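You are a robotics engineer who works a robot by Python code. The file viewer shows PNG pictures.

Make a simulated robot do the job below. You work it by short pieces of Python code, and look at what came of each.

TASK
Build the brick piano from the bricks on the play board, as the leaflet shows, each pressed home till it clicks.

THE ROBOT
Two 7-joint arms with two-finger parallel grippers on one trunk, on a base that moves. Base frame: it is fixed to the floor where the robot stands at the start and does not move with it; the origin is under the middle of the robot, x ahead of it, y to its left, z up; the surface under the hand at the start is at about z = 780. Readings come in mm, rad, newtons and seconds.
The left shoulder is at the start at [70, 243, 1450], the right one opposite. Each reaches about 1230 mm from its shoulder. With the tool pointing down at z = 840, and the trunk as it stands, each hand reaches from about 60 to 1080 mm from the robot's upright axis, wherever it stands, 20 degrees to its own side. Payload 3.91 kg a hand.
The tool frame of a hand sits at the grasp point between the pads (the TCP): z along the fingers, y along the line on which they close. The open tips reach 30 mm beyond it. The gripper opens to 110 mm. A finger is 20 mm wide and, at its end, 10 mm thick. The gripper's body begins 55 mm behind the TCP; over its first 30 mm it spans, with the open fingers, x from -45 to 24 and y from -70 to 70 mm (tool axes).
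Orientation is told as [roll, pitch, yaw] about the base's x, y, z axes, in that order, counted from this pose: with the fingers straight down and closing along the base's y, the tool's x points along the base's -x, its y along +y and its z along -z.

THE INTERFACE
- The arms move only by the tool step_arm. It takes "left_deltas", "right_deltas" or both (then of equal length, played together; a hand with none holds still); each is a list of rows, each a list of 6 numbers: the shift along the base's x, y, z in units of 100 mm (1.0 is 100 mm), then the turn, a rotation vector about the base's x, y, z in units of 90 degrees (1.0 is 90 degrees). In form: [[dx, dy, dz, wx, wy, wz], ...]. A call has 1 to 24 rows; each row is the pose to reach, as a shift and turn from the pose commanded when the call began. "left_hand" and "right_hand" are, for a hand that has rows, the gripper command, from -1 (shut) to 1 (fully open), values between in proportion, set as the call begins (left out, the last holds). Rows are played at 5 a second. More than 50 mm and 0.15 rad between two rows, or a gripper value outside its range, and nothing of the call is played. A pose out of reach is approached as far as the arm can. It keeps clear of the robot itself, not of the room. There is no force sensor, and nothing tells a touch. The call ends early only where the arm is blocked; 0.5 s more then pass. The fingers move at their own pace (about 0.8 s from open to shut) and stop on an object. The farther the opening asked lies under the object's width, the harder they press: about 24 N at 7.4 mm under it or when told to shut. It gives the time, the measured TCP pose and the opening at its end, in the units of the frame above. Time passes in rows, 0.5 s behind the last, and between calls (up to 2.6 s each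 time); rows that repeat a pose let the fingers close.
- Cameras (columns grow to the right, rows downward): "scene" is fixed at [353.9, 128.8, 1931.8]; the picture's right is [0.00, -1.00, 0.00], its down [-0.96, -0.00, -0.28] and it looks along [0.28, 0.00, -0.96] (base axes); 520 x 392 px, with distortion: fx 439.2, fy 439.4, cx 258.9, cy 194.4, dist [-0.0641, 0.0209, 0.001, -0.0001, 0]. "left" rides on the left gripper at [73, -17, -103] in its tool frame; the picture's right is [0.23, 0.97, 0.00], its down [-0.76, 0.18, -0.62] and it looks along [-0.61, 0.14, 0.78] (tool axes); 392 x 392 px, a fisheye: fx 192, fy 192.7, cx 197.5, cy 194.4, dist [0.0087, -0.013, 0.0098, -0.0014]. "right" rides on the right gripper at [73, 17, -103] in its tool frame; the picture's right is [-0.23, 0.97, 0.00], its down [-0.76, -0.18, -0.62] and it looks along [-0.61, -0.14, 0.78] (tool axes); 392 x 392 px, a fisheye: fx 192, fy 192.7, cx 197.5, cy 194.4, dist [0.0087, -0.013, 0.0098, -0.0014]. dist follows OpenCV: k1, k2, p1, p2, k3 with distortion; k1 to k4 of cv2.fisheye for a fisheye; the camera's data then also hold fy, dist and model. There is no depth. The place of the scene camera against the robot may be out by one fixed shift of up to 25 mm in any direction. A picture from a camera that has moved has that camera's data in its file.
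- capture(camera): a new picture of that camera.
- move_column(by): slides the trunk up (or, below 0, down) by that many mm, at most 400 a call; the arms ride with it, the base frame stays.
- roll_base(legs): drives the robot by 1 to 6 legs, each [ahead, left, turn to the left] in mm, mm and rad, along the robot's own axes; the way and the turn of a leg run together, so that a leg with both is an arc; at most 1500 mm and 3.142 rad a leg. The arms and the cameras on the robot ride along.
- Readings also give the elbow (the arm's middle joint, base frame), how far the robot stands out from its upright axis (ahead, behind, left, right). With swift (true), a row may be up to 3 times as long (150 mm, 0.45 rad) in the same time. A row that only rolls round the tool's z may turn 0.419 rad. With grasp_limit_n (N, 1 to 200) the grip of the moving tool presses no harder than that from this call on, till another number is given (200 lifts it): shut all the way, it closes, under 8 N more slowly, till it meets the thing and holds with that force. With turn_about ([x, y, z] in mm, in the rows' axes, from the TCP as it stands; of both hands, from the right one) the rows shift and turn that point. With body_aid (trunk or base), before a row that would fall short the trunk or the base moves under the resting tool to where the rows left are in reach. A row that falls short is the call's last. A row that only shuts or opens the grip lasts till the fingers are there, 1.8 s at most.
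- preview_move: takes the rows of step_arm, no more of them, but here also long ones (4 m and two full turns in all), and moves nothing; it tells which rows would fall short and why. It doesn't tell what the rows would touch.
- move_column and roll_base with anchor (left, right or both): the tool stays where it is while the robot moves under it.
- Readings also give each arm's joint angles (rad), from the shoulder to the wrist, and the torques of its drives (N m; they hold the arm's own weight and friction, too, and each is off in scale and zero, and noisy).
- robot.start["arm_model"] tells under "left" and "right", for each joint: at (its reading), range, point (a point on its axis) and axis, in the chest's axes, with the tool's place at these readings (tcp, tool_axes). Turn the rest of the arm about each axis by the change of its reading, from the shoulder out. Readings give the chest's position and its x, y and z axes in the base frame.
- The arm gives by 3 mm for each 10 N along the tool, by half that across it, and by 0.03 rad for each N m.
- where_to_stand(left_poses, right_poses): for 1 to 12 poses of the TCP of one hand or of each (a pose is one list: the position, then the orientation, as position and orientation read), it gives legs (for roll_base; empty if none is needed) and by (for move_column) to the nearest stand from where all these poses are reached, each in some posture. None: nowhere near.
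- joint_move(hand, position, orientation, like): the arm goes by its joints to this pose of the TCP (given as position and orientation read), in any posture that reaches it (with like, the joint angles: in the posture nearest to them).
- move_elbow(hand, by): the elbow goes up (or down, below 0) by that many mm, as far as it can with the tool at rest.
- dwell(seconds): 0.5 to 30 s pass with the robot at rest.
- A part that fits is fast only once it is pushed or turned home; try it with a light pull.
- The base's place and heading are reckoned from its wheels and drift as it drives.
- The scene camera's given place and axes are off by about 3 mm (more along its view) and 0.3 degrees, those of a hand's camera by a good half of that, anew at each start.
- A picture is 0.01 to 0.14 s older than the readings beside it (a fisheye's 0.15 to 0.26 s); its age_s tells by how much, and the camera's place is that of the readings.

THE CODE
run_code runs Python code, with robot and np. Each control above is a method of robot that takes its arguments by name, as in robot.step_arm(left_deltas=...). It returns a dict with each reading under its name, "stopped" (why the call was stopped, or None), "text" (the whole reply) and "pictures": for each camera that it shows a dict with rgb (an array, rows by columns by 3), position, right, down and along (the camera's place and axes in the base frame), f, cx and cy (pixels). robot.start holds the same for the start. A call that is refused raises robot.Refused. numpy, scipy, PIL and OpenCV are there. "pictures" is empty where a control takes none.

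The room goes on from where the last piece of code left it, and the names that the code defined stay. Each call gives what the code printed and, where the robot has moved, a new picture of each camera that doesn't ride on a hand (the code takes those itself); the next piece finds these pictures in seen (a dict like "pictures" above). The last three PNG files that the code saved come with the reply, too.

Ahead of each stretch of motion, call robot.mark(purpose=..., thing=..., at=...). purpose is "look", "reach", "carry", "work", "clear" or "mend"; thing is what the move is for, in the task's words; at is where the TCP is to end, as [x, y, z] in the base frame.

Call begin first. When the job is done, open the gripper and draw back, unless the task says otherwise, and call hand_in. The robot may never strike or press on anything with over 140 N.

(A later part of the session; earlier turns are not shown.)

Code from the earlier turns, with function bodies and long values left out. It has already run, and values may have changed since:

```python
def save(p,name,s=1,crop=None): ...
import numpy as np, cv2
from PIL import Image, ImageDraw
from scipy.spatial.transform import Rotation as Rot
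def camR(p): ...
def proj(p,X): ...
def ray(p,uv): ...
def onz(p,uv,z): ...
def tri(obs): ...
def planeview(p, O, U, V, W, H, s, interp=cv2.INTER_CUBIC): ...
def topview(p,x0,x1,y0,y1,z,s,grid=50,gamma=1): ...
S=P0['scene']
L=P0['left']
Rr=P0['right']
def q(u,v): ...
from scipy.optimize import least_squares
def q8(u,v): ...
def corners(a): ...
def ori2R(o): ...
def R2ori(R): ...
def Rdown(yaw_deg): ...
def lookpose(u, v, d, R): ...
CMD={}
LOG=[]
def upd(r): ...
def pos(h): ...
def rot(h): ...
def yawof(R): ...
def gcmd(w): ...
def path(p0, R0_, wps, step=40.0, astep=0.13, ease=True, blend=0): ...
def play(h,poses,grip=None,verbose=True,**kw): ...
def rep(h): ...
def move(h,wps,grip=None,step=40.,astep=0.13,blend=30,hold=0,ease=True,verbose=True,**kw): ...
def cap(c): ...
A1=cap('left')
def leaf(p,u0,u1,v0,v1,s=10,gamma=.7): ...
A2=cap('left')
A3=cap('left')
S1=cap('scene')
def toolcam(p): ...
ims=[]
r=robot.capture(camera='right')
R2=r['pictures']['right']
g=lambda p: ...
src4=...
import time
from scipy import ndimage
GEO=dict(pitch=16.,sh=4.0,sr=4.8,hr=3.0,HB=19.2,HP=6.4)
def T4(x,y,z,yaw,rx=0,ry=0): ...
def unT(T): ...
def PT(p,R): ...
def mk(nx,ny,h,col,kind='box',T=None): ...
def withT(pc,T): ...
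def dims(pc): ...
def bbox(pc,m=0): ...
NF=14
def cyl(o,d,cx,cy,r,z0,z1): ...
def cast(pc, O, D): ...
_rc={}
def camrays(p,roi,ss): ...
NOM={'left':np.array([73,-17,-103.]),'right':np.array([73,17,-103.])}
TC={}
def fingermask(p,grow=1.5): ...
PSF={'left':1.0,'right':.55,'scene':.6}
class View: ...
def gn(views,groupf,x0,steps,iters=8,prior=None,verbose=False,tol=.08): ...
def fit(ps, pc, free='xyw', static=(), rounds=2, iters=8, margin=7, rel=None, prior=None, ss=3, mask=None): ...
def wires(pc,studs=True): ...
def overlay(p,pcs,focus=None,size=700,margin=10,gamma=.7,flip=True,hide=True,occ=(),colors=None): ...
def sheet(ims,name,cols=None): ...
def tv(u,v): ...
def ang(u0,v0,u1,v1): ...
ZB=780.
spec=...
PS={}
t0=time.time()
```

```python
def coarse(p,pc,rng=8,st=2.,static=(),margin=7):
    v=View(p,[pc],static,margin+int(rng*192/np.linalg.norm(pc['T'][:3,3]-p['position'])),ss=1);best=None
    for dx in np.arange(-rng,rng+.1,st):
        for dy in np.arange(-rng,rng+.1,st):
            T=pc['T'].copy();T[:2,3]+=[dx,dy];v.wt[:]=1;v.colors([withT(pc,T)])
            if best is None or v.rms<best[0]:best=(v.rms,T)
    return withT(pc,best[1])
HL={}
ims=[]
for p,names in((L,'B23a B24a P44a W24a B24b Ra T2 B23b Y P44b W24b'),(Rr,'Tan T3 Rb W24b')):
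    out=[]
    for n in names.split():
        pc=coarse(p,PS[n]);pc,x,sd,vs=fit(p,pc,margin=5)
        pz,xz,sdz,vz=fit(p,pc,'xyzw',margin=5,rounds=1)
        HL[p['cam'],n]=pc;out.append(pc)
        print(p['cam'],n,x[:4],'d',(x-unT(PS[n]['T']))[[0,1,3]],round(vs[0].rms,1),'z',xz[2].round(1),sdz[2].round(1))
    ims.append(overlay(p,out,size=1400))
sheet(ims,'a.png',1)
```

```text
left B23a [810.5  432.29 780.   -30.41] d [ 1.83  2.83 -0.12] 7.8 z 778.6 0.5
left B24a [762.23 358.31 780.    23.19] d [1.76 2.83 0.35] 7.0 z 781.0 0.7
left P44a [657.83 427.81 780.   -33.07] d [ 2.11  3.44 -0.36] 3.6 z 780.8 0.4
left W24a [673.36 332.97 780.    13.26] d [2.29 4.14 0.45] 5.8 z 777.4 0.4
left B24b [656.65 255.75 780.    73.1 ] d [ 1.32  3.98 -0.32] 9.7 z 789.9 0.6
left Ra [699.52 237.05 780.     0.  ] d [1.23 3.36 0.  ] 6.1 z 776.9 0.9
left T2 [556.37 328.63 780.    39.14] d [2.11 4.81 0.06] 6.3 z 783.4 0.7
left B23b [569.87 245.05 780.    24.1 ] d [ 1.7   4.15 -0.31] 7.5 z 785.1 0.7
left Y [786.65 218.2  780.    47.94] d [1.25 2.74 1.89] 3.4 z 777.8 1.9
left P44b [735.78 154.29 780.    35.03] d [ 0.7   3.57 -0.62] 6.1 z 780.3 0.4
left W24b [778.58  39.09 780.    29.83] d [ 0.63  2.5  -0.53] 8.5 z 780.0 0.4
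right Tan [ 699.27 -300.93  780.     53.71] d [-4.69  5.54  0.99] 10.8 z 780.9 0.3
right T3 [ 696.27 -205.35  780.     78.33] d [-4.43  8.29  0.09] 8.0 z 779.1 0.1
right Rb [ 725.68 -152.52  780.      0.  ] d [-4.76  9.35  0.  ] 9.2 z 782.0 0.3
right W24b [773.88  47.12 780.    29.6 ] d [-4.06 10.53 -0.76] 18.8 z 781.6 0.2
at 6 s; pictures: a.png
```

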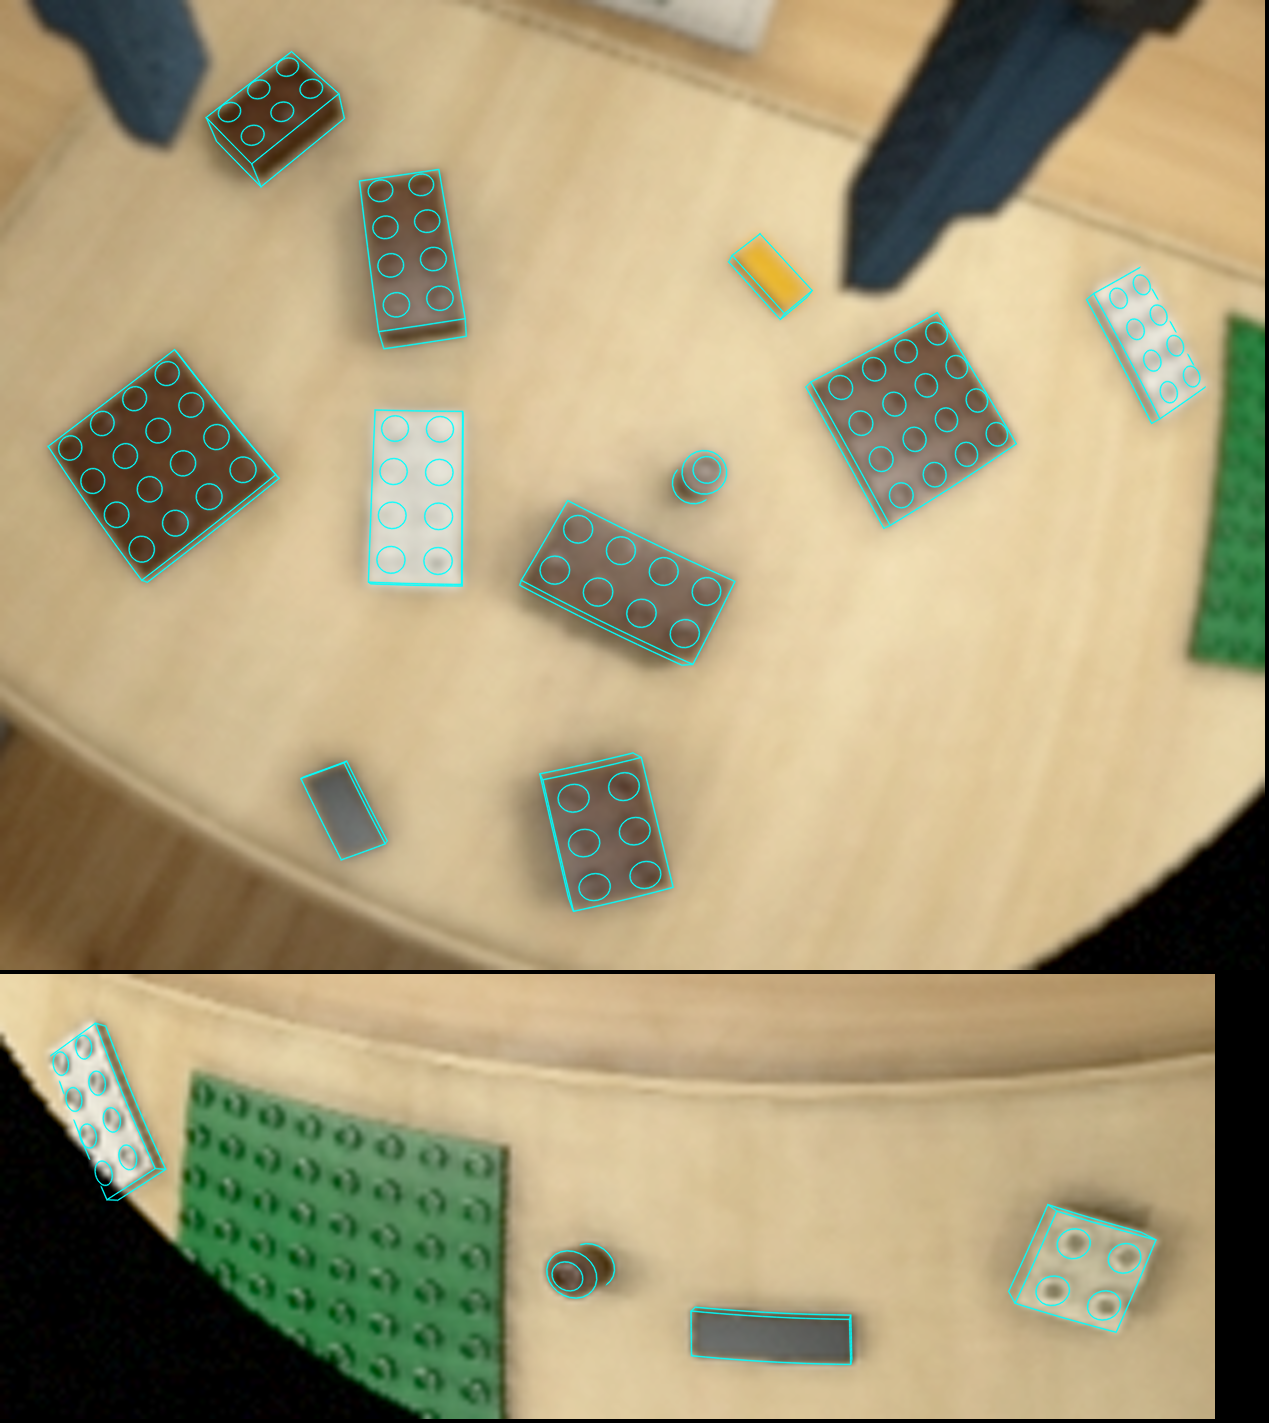

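```python
for (c,n),pc in HL.items():
    if c=='left': PS[n]=pc
x=unT(PS['B24a']['T'])
robot.mark(purpose='reach',thing='brown 2x4 brick',at=[float(x[0]),float(x[1]),818.])
r=move('left',[([x[0],x[1],870],Rdown(x[3]))],grip=54)
p=cap('left');B1=p
print(p['position']-(CMD['left'][0]+CMD['left'][1]@NOM['left']),toolcam(p)['position'])
out=[]
for n in 'B24a B23a W24a P44a'.split():
    pc,x,sd,vs=fit(p,PS[n]);pz,xz,sdz,vz=fit(p,pc,'xyzw',rounds=1);out.append(pc)
    print(n,x[:4],'d',(x-unT(PS[n]['T']))[[0,1,3]],round(vs[0].rms,1),'z',xz[:3].round(1),sdz[2].round(1))
sheet([overlay(p,out[:1],size=700,margin=25),overlay(p,[],out[:1],size=700,margin=25)],'a.png')
```

```text
left t 9.6 pos [759.9 354.7 873.2] err [-2.3 -3.6  3.2] rerr [0. 0. 0.] yaw 23.2 grip 54.0 elbow [328.2, 606.9, 1145.8]
[ 0.07 -1.74  1.9 ] [  70.16  -15.9  -101.68]
B24a [763.19 363.05 780.    23.5 ] d [0.96 4.73 0.31] 2.2 z [762.7 363.4 778.4] 8.6
B23a [813.21 436.14 780.   -31.11] d [ 2.72  3.85 -0.7 ] 4.0 z [814.1 436.9 778.7] 0.4
W24a [673.19 335.51 780.    12.68] d [-0.17  2.53 -0.58] 8.4 z [673.7 335.2 783. ] 0.1
P44a [658.33 431.62 780.   -32.87] d [0.51 3.82 0.2 ] 4.1 z [658.9 429.6 782.9] 0.2
at 10 s; pictures: scene, a.png
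```

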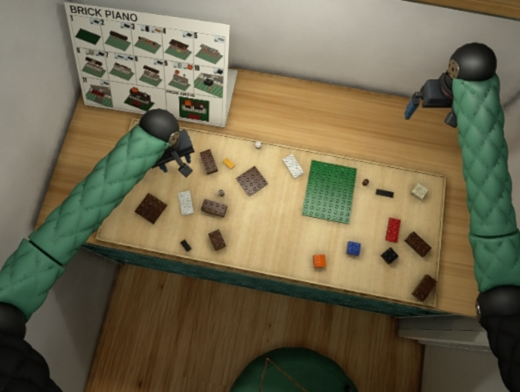

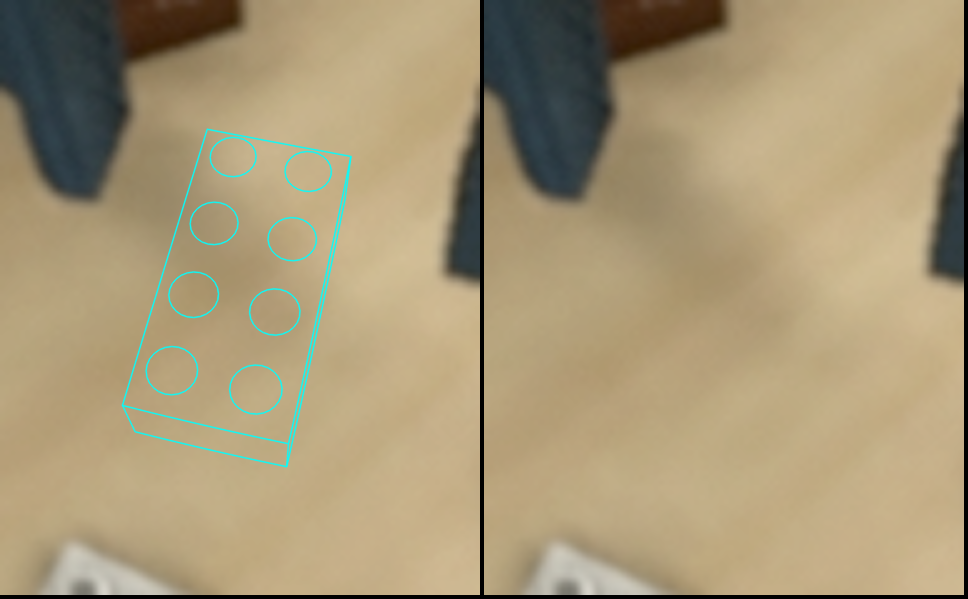

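```python
S2=cap('scene')
topview(S2,400,930,-400,600,783,1.55,gamma=.8).save('a.png')
Image.fromarray(B1['rgb'][::-1,::-1]).resize((980,980),Image.BICUBIC).save('b.png')
print(r['text'])
```

```text
clock: 9.6
left_position: [759.9, 354.7, 873.2]
left_orientation: [0.003, 0.001, 0.405]
left_grip_width: 54.0
left_joint angles: [0.648, 0.799, -0.944, 1.573, 0.97, -1.459, 1.011]
left_joint torques: [52.75, 22.23, 17.27, 8.69, 0.29, 0.31, -0.16]
left_elbow: [328.2, 606.9, 1145.8]
right_position: [840.5, -280.3, 1001.3]
right_orientation: [-0.002, 0.002, 0.0]
right_grip_width: 110.1
right_joint angles: [0.543, 0.258, -0.22, 1.532, 0.367, -2.002, 0.223]
right_joint torques: [40.48, 11.73, 3.91, 9.58, -0.02, 0.36, -0.37]
right_elbow: [368.9, -373.6, 1017.6]
left joints allow a turn about the tool's z of: [4.189, -2.967]
trunk travel left (down, up): [-895.0, 45.0]
robot x, y, heading: [-1.9, 1.8, 0.001]
stands out: [900.0, 270.0, 710.0, 451.0]
chest position: [13.0, 1.6, 1449.2]
chest axes: [[1.0, 0.0, -0.0093], [0.0, 1.0, -0.0015], [0.0093, 0.0015, 1.0]]
at 10 s; pictures: a.png, b.png
```

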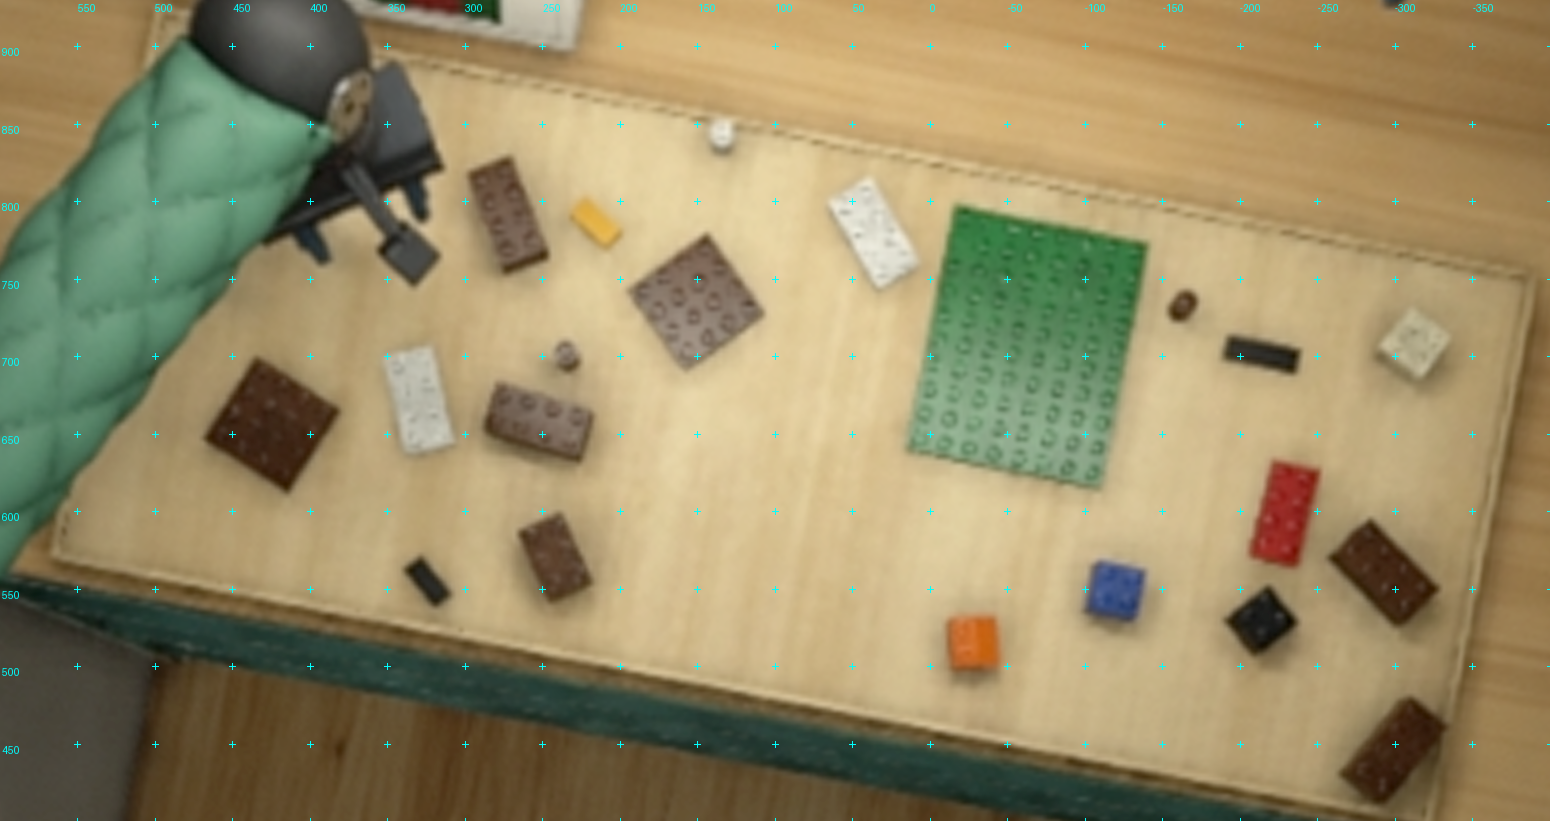

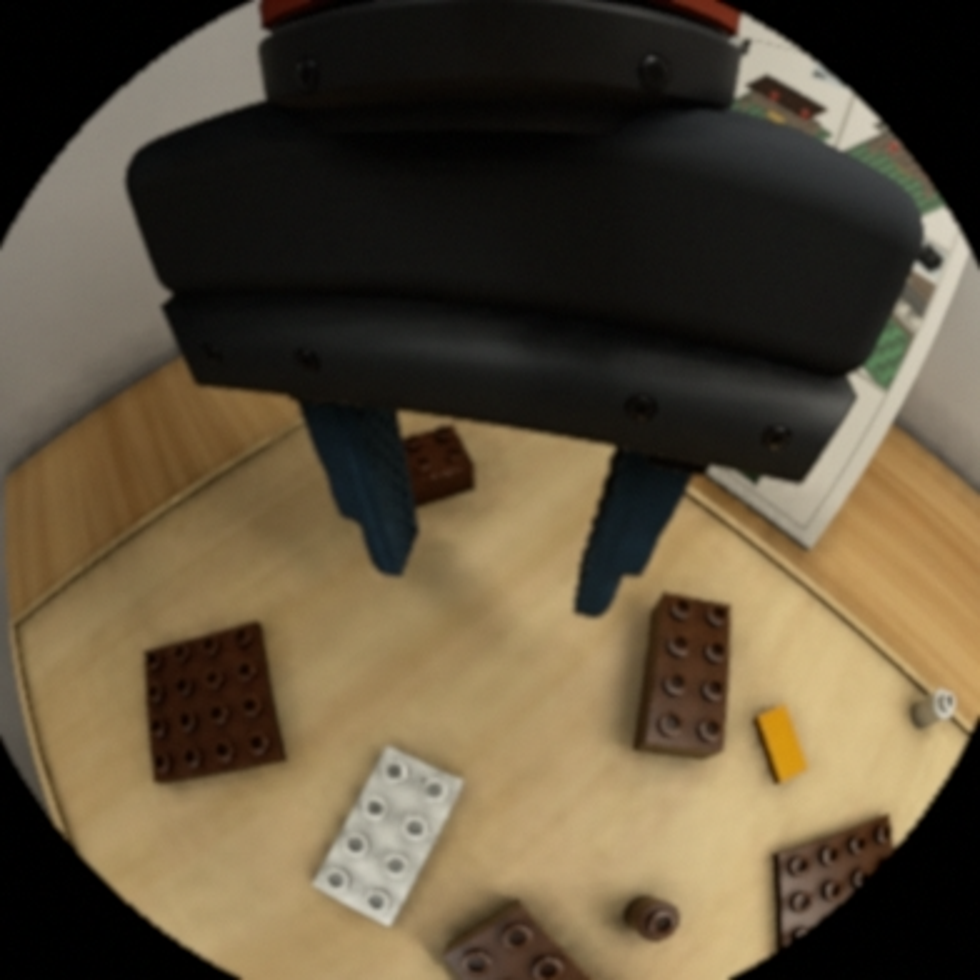

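```python
p=cap('left');B2=p
print(B1['position'],B2['position'],B1['age_s'],B2['age_s'])
r=robot.preview_move(left_deltas=[[0,0,0,0,0,0]]);print(r.keys());print(r['text'])
X=onz(S1,proj(S1,[*tv(508,213),783]),790)
pc=withT(PS['B24a'],T4(X[0],X[1],780,23));pc,x,sd,vs=fit(S2,pc,margin=4,ss=4);print(x)
PS['B24a']=coarse(p,pc)
out=[]
for n in 'B24a W24a P44a Y Ra B24b RW P44b'.split():
    pc,x,sd,vs=fit(p,PS[n]);pz,xz,sdz,vz=fit(p,pc,'xyzw',rounds=1);out.append(pc)
    print(n,x[:4],'d',(x-unT(PS[n]['T']))[[0,1,3]],round(vs[0].rms,1),'z',xz[:3].round(1),sdz[2].round(1), 'B1',fit(B1,pc)[1][:4])
sheet([overlay(p,out,size=1500,margin=5)],'a.png')
```

```text
[701.9 312.2 974.9] [701.9 312.2 974.9] 0.187 0.187
dict_keys(['stopped', 'text', 'every row is in reach', 'pictures'])
every row is in reach
[788.14 271.17 780.    21.43   0.     0.  ]
B24a [791.09 276.47 780.    20.99] d [-1.05 -0.7  -0.43] 8.5 z [789.9 277.1 782.5] 0.2 B1 [791.07 276.47 780.    21.  ]
W24a [673.18 335.44 780.    12.73] d [-0.18  2.46 -0.53] 9.5 z [673.7 335.2 783.1] 0.1 B1 [673.18 335.48 780.    12.7 ]
P44a [658.33 431.6  780.   -32.87] d [0.5  3.79 0.2 ] 4.6 z [659.  429.6 782.9] 0.2 B1 [658.34 431.66 780.   -32.89]
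Y [788.43 220.6  780.    47.04] d [ 1.78  2.4  -0.9 ] 7.4 z [787.7 221.5 781.8] 0.5 B1 [788.44 220.59 780.    47.07]
Ra [700.42 239.27 780.     0.  ] d [0.91 2.22 0.  ] 7.9 z [700.4 240.3 782.5] 0.6 B1 [700.43 239.27 780.     0.  ]
B24b [656.37 256.48 780.    73.78] d [-0.28  0.73  0.68] 11.0 z [658.7 260.6 790.7] 0.5 B1 [656.9  259.11 780.    73.64]
RW [840.16 138.4  780.     0.  ] d [3.11 4.67 0.  ] 13.9 z [839.  139.9 781.6] 0.3 B1 [840.21 138.31 780.     0.  ]
P44b [737.53 156.62 780.    35.1 ] d [1.74 2.33 0.07] 10.7 z [737.4 157.5 781.2] 0.3 B1 [737.53 156.63 780.    35.14]
at 10 s; pictures: scene, a.png
```

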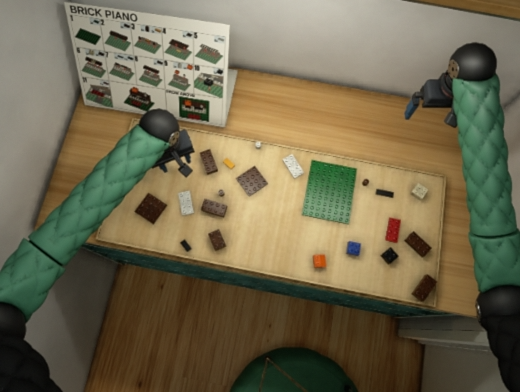

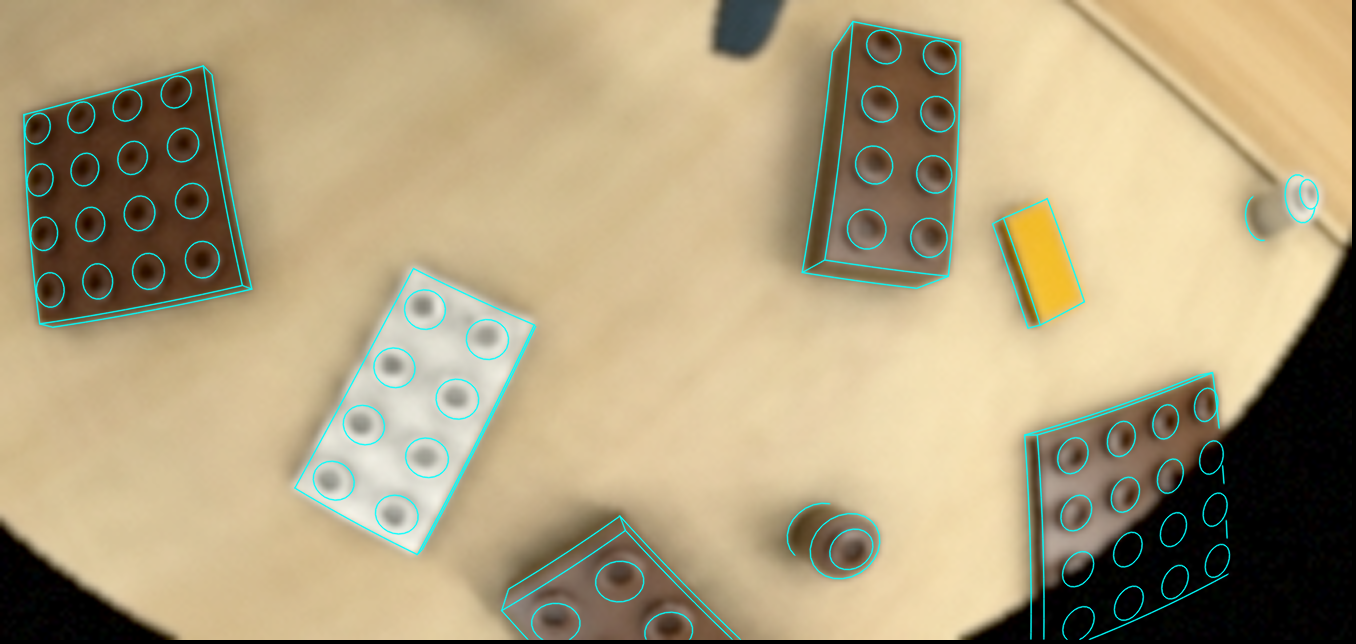

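```python
g=B2['rgb'].max(2);v,u=np.nonzero(g>60);print('circle',np.hypot(u-197.5,v-194.4).max())
src4=src4.replace('>214]','>207]');exec(src4.replace("TC={}\n",""))
_cap=cap
def cap(c):
    p=_cap(c)
    if c!='scene': p['cmd']=(CMD[c][0].copy(),CMD[c][1].copy())
    return p
B2['cmd']=CMD['left'];L['cmd']=(np.array(robot.start['left_position']),ori2R(robot.start['left_orientation']));Rr['cmd']=(np.array(robot.start['right_position']),ori2R(robot.start['right_orientation']))
PS['B24a']=out[0]
x=unT(PS['B24a']['T'])
robot.mark(purpose='reach',thing='brown 2x4 brick',at=[float(x[0]),float(x[1]),820.])
r=move('left',[([x[0],x[1],852],Rdown(x[3]))],grip=47)
p=cap('left');B3=p
print(p['position']-(CMD['left'][0]+CMD['left'][1]@NOM['left']),toolcam(p)['position'])
OBS=[]
def observe(p,names,z=782.,add=True,show=True):
    res=[]
    for n in names.split():
        T=PS[n]['T'].copy();T[2,3]=z
        pc,x,sd,vs=fit(p,withT(PS[n],T));res.append(pc)
        X=pc['T'][:3,3]+[0,0,dims(pc)[2]]
        if add: OBS.append(dict(p=p,n=n,uv=proj(p,X),yaw=x[3],sd=sd,rms=vs[0].rms))
        if show: print(n,x[:4],'d',(x-unT(PS[n]['T']))[[0,1,3]],'sd',sd[[0,1,3]],round(vs[0].rms,1))
    return res
o2=observe(B2,'B24a W24a P44a Y Ra RW')
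print()
o3=observe(B3,'B24a W24a Y Ra RW P44b')
sheet([overlay(p,o3,size=1300,margin=5)],'a.png')
```

```text
circle 218.33600252821338
left t 10.9 pos [790.6 275.3 852.5] err [-0.5 -1.2  0.5] rerr [ 0.01  0.   -0.  ] yaw 20.9 grip 47.1 elbow [368.6, 551.3, 1120.5]
[-0.33 -0.04  0.8 ] [  72.32  -15.28 -103.5 ]
B24a [790.17 276.95 782.    21.01] d [-0.92  0.48  0.02] sd [0.04 0.03 0.1 ] 8.0
W24a [673.51 335.2  782.    12.71] d [ 0.16  2.23 -0.56] sd [0.03 0.02 0.07] 8.7
P44a [658.74 430.19 782.   -32.9 ] d [0.91 2.38 0.17] sd [0.04 0.04 0.09] 4.0
Y [787.61 221.55 782.    47.11] d [ 0.96  3.36 -0.83] sd [0.08 0.08 0.28] 7.4
Ra [700.42 240.11 782.     0.  ] d [0.9  3.07 0.  ] sd [0.05 0.06 0.  ] 7.8
RW [838.71 140.38 782.     0.  ] d [1.66 6.65 0.  ] sd [0.1  0.15 0.  ] 12.9

B24a [788.46 276.32 782.    21.15] d [-2.63 -0.15  0.15] sd [0.04 0.03 0.09] 7.0
W24a [671.56 335.02 782.    12.75] d [-1.8   2.04 -0.51] sd [0.03 0.02 0.07] 7.2
Y [785.38 220.55 782.    46.57] d [-1.27  2.36 -1.37] sd [0.08 0.08 0.26] 6.9
Ra [698.44 239.17 782.     0.  ] d [-1.08  2.13  0.  ] sd [0.08 0.07 0.  ] 6.8
RW [837.27 138.79 782.     0.  ] d [0.22 5.07 0.  ] sd [0.05 0.06 0.  ] 13.1
P44b [735.25 156.74 782.    35.05] d [-0.53  2.45  0.02] sd [0.03 0.02 0.06] 10.4
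at 11 s; pictures: scene, a.png
```

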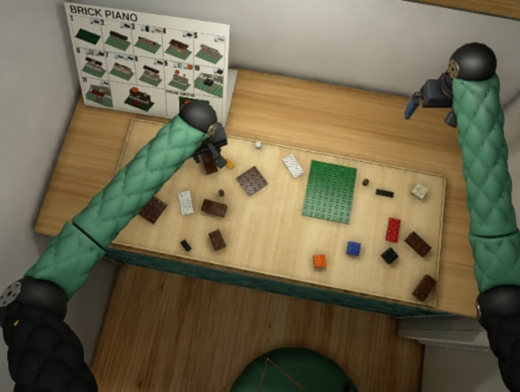

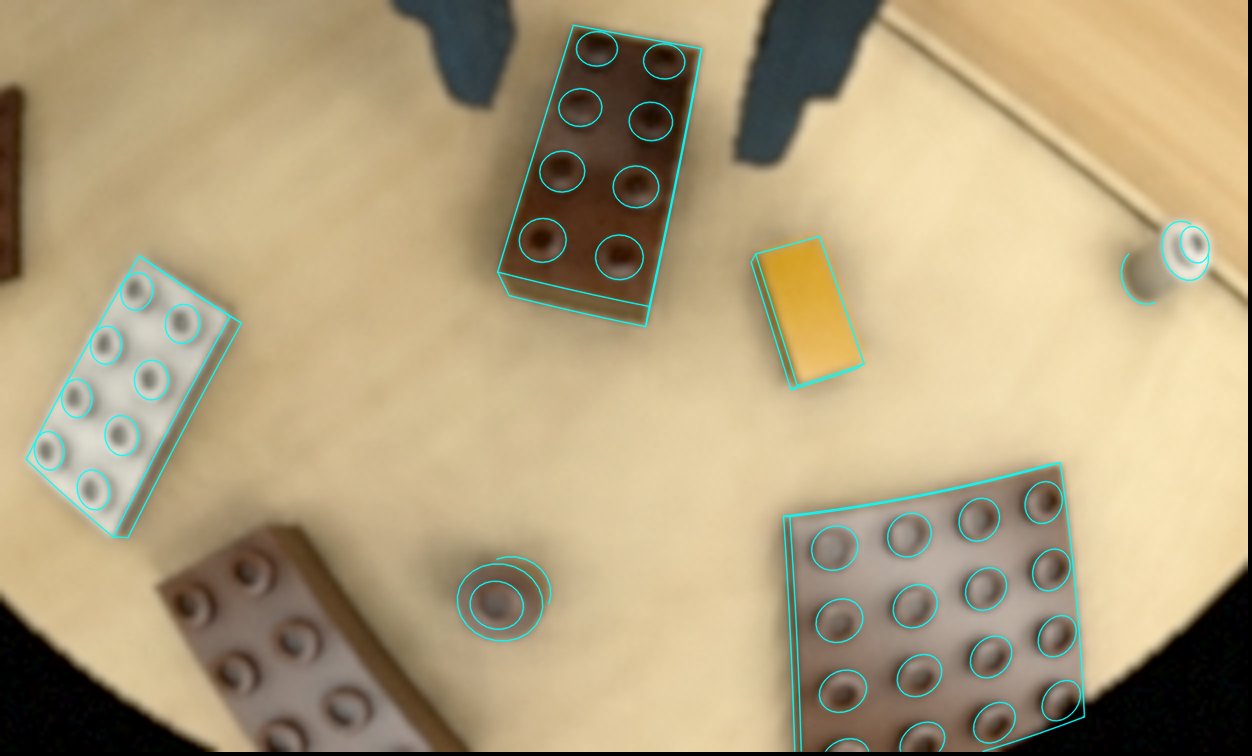

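```python
def recam(p):
    h=p['cam']
    if h=='scene': return p
    if 'raw' not in p: p['raw']={k:p[k].copy() for k in('position','right','down','along')}
    t=np.array(p['state'][h+'_position']);R=ori2R(p['state'][h+'_orientation'])
    p['position']=t+R@TC[h]['position']
    for k in('right','down','along'):p[k]=R@TC[h][k]
    p['TT']=PT(t,R)
    return p
def cap(c):
    p=_cap(c)
    if c!='scene': p['cmd']=(CMD[c][0].copy(),CMD[c][1].copy());recam(p)
    return p
for h in TC:
    M=np.array([TC[h][k] for k in('right','down','along')]);U_,_,Vt=np.linalg.svd(M);M=U_@Vt
    for i,k in enumerate(('right','down','along')):TC[h][k]=M[i]
for p in(L,Rr,B2,B3):recam(p)
pc,x,sd,vs=fit(B3,o3[0]);print(x)
PS['B24a']=pc
robot.mark(purpose='reach',thing='brown 2x4 brick',at=[float(x[0]),float(x[1]),819.5])
r=move('left',[([x[0],x[1],819.5],Rdown(x[3]))],step=20)
B4=cap('left')
r=move('left',[(CMD['left'][0],None)],grip=0)
B5=cap('left')
o4=observe(B4,'B24a Y Ra P44b')
o5=observe(B5,'B24a Y Ra P44b',add=False)
sheet([overlay(B4,o4[:1],size=700,margin=20),overlay(B5,o5[:1],size=700,margin=20)],'a.png')
print(unT(np.linalg.inv(B5['TT'])@o5[0]['T']))
```

```text
[788.1  274.57 782.    21.12   0.     0.  ]
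left t 11.8 pos [788.1 274.2 822.6] err [ 0.  -0.4  3.1] rerr [ 0.01  0.   -0.  ] yaw 20.9 grip 47.1 elbow [367.4, 543.6, 1110.1]
left t 12.5 pos [788.2 273.2 822.5] err [ 0.1 -1.4  3. ] rerr [ 0.  0. -0.] yaw 21.0 grip 30.7 elbow [368.9, 541.9, 1108.5]
B24a [789.79 277.11 782.    21.02] d [ 1.69  2.53 -0.1 ] sd [0.05 0.04 0.1 ] 7.8
Y [786.85 220.68 782.    47.43] d [ 0.2   2.49 -0.51] sd [0.05 0.06 0.24] 7.0
Ra [698.99 239.35 782.     0.  ] d [-0.53  2.3   0.  ] sd [0.07 0.07 0.  ] 6.4
P44b [736.09 156.53 782.    35.2 ] d [0.31 2.24 0.17] sd [0.02 0.02 0.05] 11.3
B24a [790.48 272.71 782.    20.27] d [ 2.38 -1.87 -0.85] sd [0.04 0.04 0.11] 6.8
Y [786.68 219.72 782.    47.36] d [ 0.03  1.52 -0.58] sd [0.05 0.05 0.21] 6.9
Ra [698.94 238.42 782.     0.  ] d [-0.58  1.38  0.  ] sd [0.07 0.07 0.  ] 7.0
P44b [736.07 155.65 782.    35.26] d [0.28 1.36 0.23] sd [0.02 0.02 0.05] 12.0
[  -1.99   -1.48   40.49 -179.3   179.71    0.06]
at 13 s; pictures: scene, a.png
```

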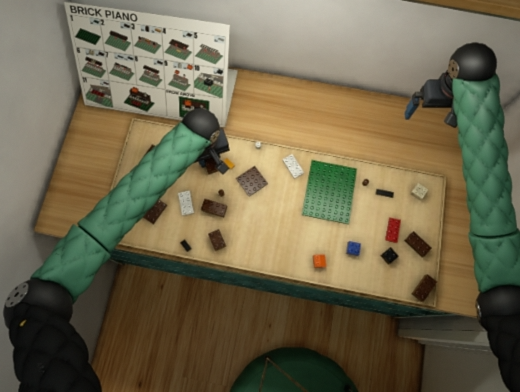

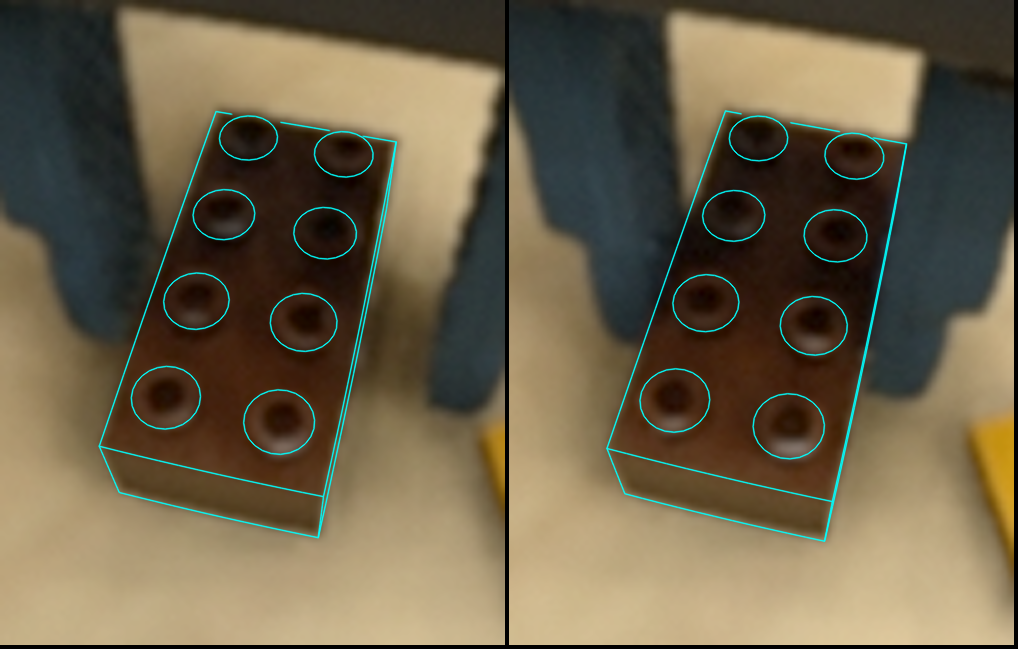

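```python
OBS.clear()
for p,names in((L,'B23a P44a W24a B24b Ra T2 B23b Y P44b W24b'),(B2,'B24a W24a P44a Y Ra RW'),(B3,'B24a W24a Y Ra RW P44b'),(B4,'B24a Y Ra P44b RW'),(B5,'Y Ra P44b RW')):
    observe(p,names,show=False)
pics=[L,B2,B3,B4,B5];names=sorted({o['n'] for o in OBS})
def unpack(x):
    return x[:3],x[3:3+6*len(pics)].reshape(-1,6),x[3+6*len(pics):].reshape(-1,2)
def res(x):
    rv,dp,xy=unpack(x);r=[]
    for o in OBS:
        k=[i for i,p in enumerate(pics) if p is o['p']][0];p=dict(o['p'])
        R=Rot.from_rotvec(dp[k,3:]/1000).as_matrix()@p['TT'][:3,:3]@Rot.from_rotvec(rv/1000).as_matrix()
        p['position']=p['position']+dp[k,:3]
        for kk in('right','down','along'):p[kk]=R@TC['left'][kk]
        X=np.r_[xy[names.index(o['n'])],782+dims(PS[o['n']])[2]]
        r+=list((proj(p,X)-o['uv'])/.2)
    return np.r_[r,dp[:,:3].ravel()/3,dp[:,3:].ravel()/.7,rv/5]
x0=np.r_[np.zeros(3+6*len(pics)),np.array([PS[n]['T'][:2,3] for n in names]).ravel()]
s=least_squares(res,x0,loss='soft_l1');rv,dp,xy=unpack(s.x);print(rv,np.std(s.fun[:2*len(OBS)]))
for k,p in enumerate(pics):
    c=p['cmd'][0]+p['cmd'][1]@NOM['left'];tr=p['position']+dp[k,:3]
    print('true-cmd',tr-c,'true-tcp',dp[k,:3],'true-raw',tr-p['raw']['position'],'rot',dp[k,3:],p['state']['left_orientation'],p['state']['left_joint angles'])
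```

```text
[ 2.88  2.63 -0.69] 0.43671718277815597
true-cmd [0.45 2.13 1.11] true-tcp [0.45 2.13 1.11] true-raw [0.27 1.27 2.01] rot [ 0.08 -0.    0.  ] [-0.003, 0.002, 0.001] [0.635, 0.873, -0.808, 1.93, 1.038, -1.716, 0.792]
true-cmd [-1.7  -3.86  2.35] true-tcp [ 0.41  0.01 -0.87] true-raw [-1.77 -2.12  0.45] rot [-0.12 -0.05 -0.11] [0.003, 0.001, 0.405] [0.648, 0.799, -0.944, 1.573, 0.97, -1.459, 1.011]
true-cmd [ 0.01 -1.55  0.61] true-tcp [0.36 0.34 0.33] true-raw [ 0.34 -1.51 -0.19] rot [-0.07 -0.11  0.49] [0.008, -0.001, 0.365] [0.689, 0.661, -0.981, 1.489, 0.908, -1.48, 1.018]
true-cmd [-0.61 -2.47  1.55] true-tcp [-0.62 -1.61 -1.35] true-raw [-0.99 -1.46 -0.35] rot [ 0.03  0.12 -0.08] [0.007, -0.001, 0.365] [0.674, 0.646, -1.0, 1.447, 0.894, -1.433, 1.009]
true-cmd [-0.33 -2.33  1.81] true-tcp [-0.6  -0.68 -1.18] true-raw [ 0.2  -1.92  0.11] rot [ 0.02  0.03 -0.21] [0.005, 0.001, 0.366] [0.674, 0.644, -1.0, 1.447, 0.895, -1.435, 1.007]
at 13 s; pictures: none, as the robot has not moved
```

```python
xb=unT(PS['base']['T']);BASE=withT(PS['base'],T4(xb[0]+1,xb[1]+5,782,xb[3]))
def slot(c0,c1,r0,r1,z,yaw=0):
    return T4((4.5-(c0+c1)/2)*16,((r0+r1)/2-3.5)*16,z,yaw)
HP,HB=6.4,19.2
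Tin=np.linalg.inv(B5['TT'])@o5[0]['T']   # piece in tool
tgt=BASE['T']@slot(1,4,1,2,HP)
def toolfor(Tpiece,Tin,dz=0):
    T=Tpiece@np.linalg.inv(Tin);return T[:3,3]+[0,0,dz],Rdown(yawof(T[:3,:3]))
pt,Rt=toolfor(tgt,Tin,18);print(pt,yawof(Rt))
robot.mark(purpose='carry',thing='brown 2x4 brick',at=[float(v) for v in pt-[0,0,18]])
p0=CMD['left'][0]
r=move('left',[(p0+[0,0,60],None),(pt+[0,0,40],Rt),(pt,Rt)],blend=40)
p=cap('left');C1=p
held=withT(PS['B24a'],p['TT']@Tin)
BASE=coarse(p,BASE,static=[held],rng=6)
BASE,xb,sd,vs=fit(p,BASE,'xyzw',static=[held],ss=2);print(xb,sd,vs[0].rms)
held,xh,sd,vs=fit(p,held,'xyzw',static=[BASE]);print(xh,sd,vs[0].rms,unT(np.linalg.inv(p['TT'])@held['T']))
sheet([overlay(p,[BASE,held],size=1300,margin=5)],'a.png')
```

```text
[730.2  -93.85 846.9 ] -10.642369172183072
left t 16.3 pos [728.4 -94.3 852.3] err [-1.8 -0.4  5.4] rerr [ 0.  0. -0.] yaw -10.7 grip 30.7 elbow [456.2, 332.7, 1079.9]
[705.21 -56.1  786.19 -11.47   0.     0.  ] [0.02 0.02 0.04 0.02 0.   0.  ] 8.372874975323954
[728.91 -96.54 815.57 -12.06  -0.17   0.06] [0.17 0.05 0.21 0.12 0.   0.  ] 6.944241305019142 [  -0.99   -2.18   36.73 -178.65  179.72    0.06]
at 16 s; pictures: scene, a.png
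```

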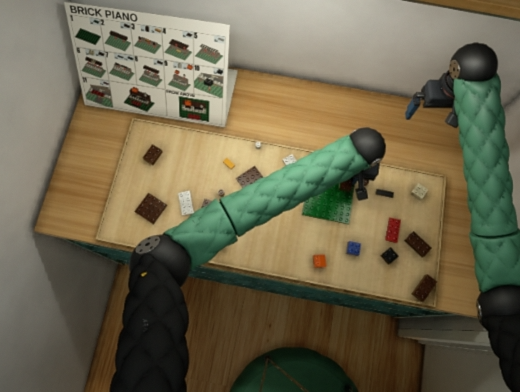

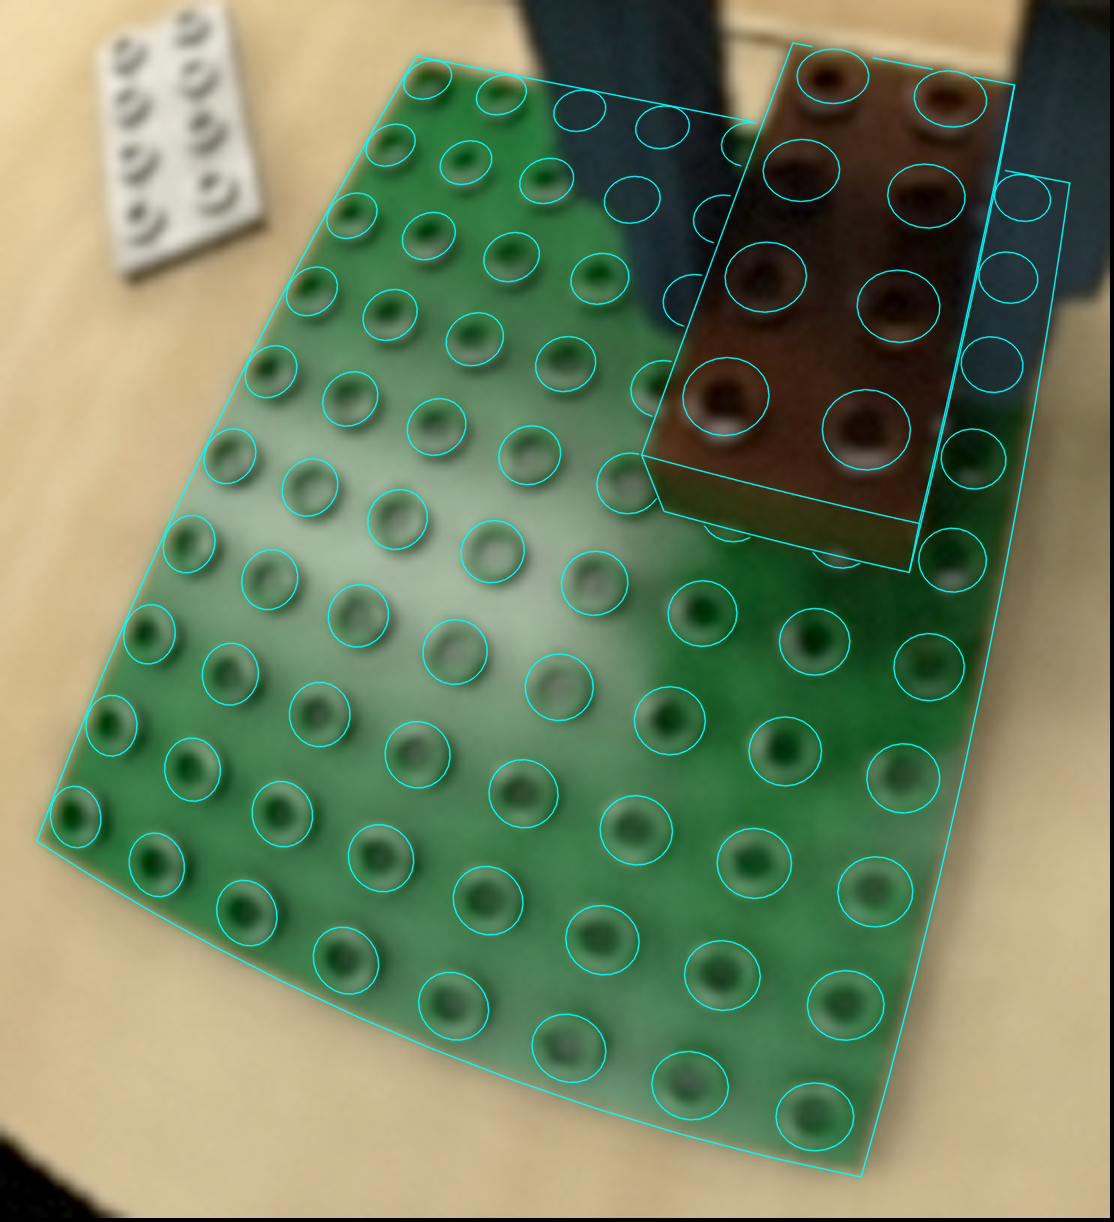

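```python
def raw(p,pc,size=700,margin=8,gamma=.7): return overlay(p,[],[pc],size=size,margin=margin,gamma=gamma)
W24b=fit(C1,withT(PS['W24b'],T4(778,42,784,30)),'xyzw',static=[BASE])
print(W24b[1])
sheet([raw(B3,o3[1]),raw(C1,W24b[0]),raw(B3,o3[5],margin=4)],'a.png')
for p,pc in((B4,o4[0]),(B5,o5[0])):
    r_=fit(p,pc,'xyzw');print(unT(np.linalg.inv(p['TT'])@r_[0]['T']))
G0=dict(GEO)
for key,vals in(('sh',(3.2,4,4.6,5.2,6)),('sr',(4.2,4.5,4.8,5.1)),('hr',(2.2,2.6,3,3.4)),('HP',(5.5,6.4,8,9.6)),('HB',(17,19.2,21))):
    for val in vals:
        GEO.update(G0);GEO[key]=val;o=[]
        for p,pc in((B3,o3[1]),(B3,o3[5]),(B4,o4[0]),(B4,o4[1]),(B2,o2[2]),(B2,o2[0])):
            r_=fit(p,pc,'xyzw',rounds=1,iters=5);o.append((round(r_[3][0].rms,2),round(r_[1][2],1)))
        print(key,val,[(float(a),float(b)) for a,b in o])
GEO.update(G0)
```

```text
[777.24  41.49 786.27  29.93   0.     0.  ]
[ -1.73   1.5   38.45 179.9  179.6   -0.06]
[  -1.42   -1.75   39.11 -179.18  179.71    0.06]
sh 3.2 [(6.93, 784.2), (10.53, 784.4), (7.41, 784.3), (7.02, 784.2), (3.92, 784.4), (8.19, 783.7)]
sh 4 [(6.89, 783.6), (10.34, 784.2), (7.39, 784.1), (7.02, 784.2), (3.95, 784.6), (8.15, 783.7)]
sh 4.6 [(6.93, 783.2), (10.3, 784.0), (7.39, 783.9), (7.02, 784.2), (4.05, 784.7), (8.2, 783.6)]
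sh 5.2 [(7.16, 782.9), (10.24, 783.7), (7.43, 783.5), (7.02, 784.2), (4.14, 784.7), (8.31, 783.7)]
sh 6 [(7.51, 782.1), (10.27, 783.1), (7.56, 783.3), (7.02, 784.2), (4.37, 784.3), (8.46, 783.6)]
sr 4.2 [(7.4, 783.7), (10.8, 783.9), (7.44, 784.1), (7.02, 784.2), (3.99, 784.7), (8.24, 783.7)]
sr 4.5 [(6.95, 783.6), (10.42, 784.0), (7.41, 784.2), (7.02, 784.2), (3.97, 784.7), (8.18, 783.8)]
sr 4.8 [(6.89, 783.6), (10.34, 784.2), (7.39, 784.1), (7.02, 784.2), (3.95, 784.6), (8.15, 783.7)]
sr 5.1 [(6.95, 783.6), (10.49, 783.8), (7.39, 784.0), (7.02, 784.2), (3.97, 784.6), (8.18, 783.8)]
hr 2.2 [(7.01, 783.9), (10.83, 784.5), (7.47, 784.1), (7.02, 784.2), (4.03, 784.5), (8.53, 783.7)]
hr 2.6 [(6.76, 783.8), (10.57, 784.2), (7.41, 784.2), (7.02, 784.2), (3.97, 784.5), (8.36, 783.6)]
hr 3 [(6.89, 783.6), (10.34, 784.2), (7.39, 784.1), (7.02, 784.2), (3.95, 784.6), (8.15, 783.7)]
hr 3.4 [(7.16, 783.3), (10.26, 784.2), (7.41, 784.1), (7.02, 784.2), (3.97, 784.6), (8.07, 783.6)]
HP 5.5 [(6.91, 784.6), (10.64, 784.9), (7.39, 784.1), (7.19, 785.0), (3.94, 786.0), (8.15, 783.7)]
HP 6.4 [(6.89, 783.6), (10.34, 784.2), (7.39, 784.1), (7.02, 784.2), (3.95, 784.6), (8.15, 783.7)]
HP 8 [(8.23, 782.1), (10.09, 782.3), (7.39, 784.1), (6.76, 781.8), (4.11, 782.0), (8.15, 783.7)]
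HP 9.6 [(14.52, 777.3), (9.92, 780.3), (7.39, 784.1), (6.57, 779.7), (4.43, 779.6), (8.15, 783.7)]
HB 17 [(6.89, 783.6), (10.34, 784.2), (7.6, 787.0), (7.02, 784.2), (3.95, 784.6), (8.53, 787.2)]
HB 19.2 [(6.89, 783.6), (10.34, 784.2), (7.39, 784.1), (7.02, 784.2), (3.95, 784.6), (8.15, 783.7)]
HB 21 [(6.89, 783.6), (10.34, 784.2), (7.32, 781.6), (7.02, 784.2), (3.95, 784.6), (8.08, 781.0)]
at 16 s; pictures: a.png
```

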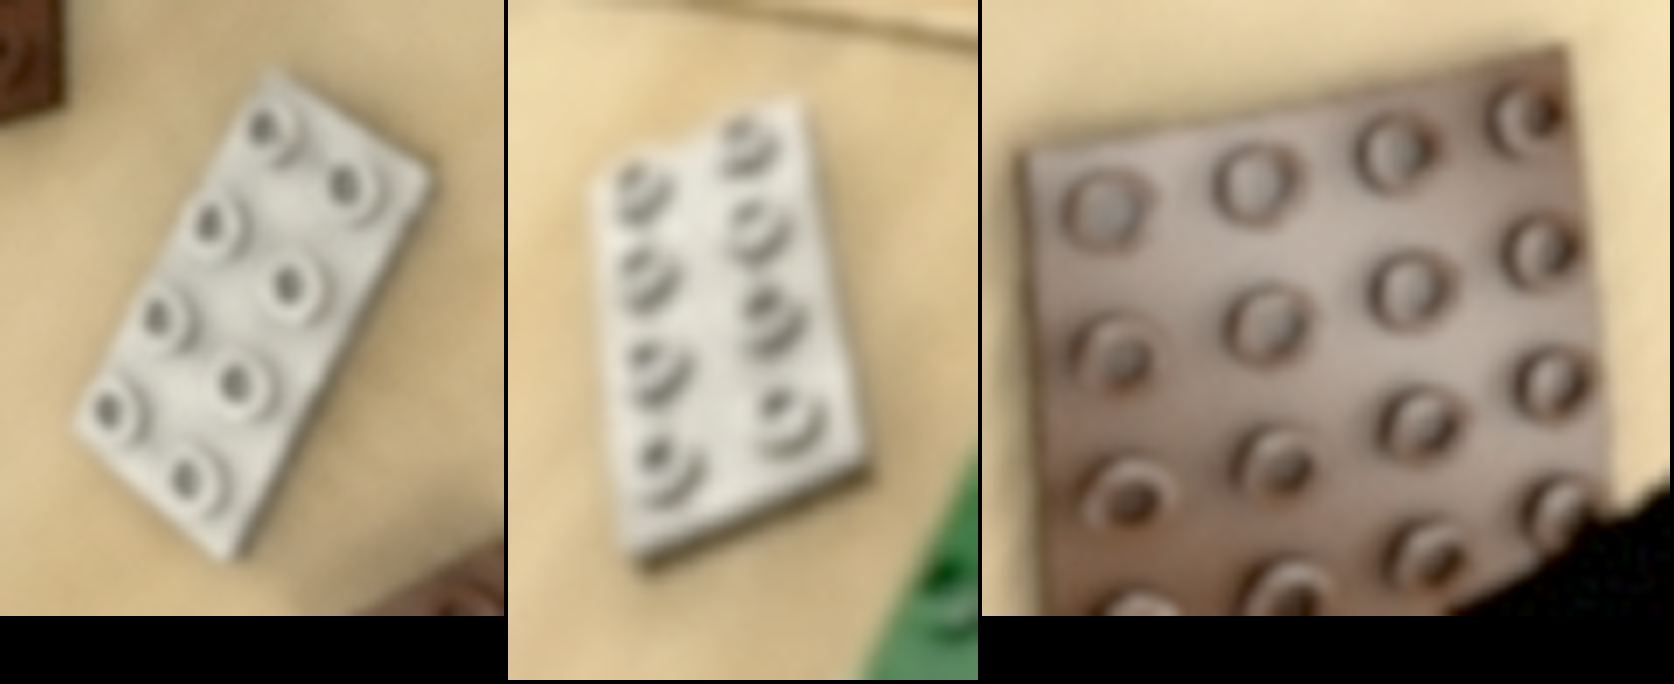

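```python
h5=fit(B5,o5[0],'xyzw')[0];Tin=np.linalg.inv(B5['TT'])@h5['T']
def tooltop(p,Tin,z,s=12,a=42,b=30,gamma=.55):
    T=p['TT']@Tin
    im=planeview(p,T[:3,3]+T[:3,:3]@[a,b,z],-T[:3,1],-T[:3,0],2*b,2*a,s)
    im=(255*(im/255.)**gamma).astype(np.uint8)
    return im
ims=[]
for p in(B5,C1):
    im=tooltop(p,Tin,19.2)
    cv2.rectangle(im,(int((30-15.9)*12),int((42-31.9)*12)),(int((30+15.9)*12),int((42+31.9)*12)),(0,255,255),1);ims.append(im)
sheet(ims,'a.png')
```

```text
at 16 s; pictures: a.png
```

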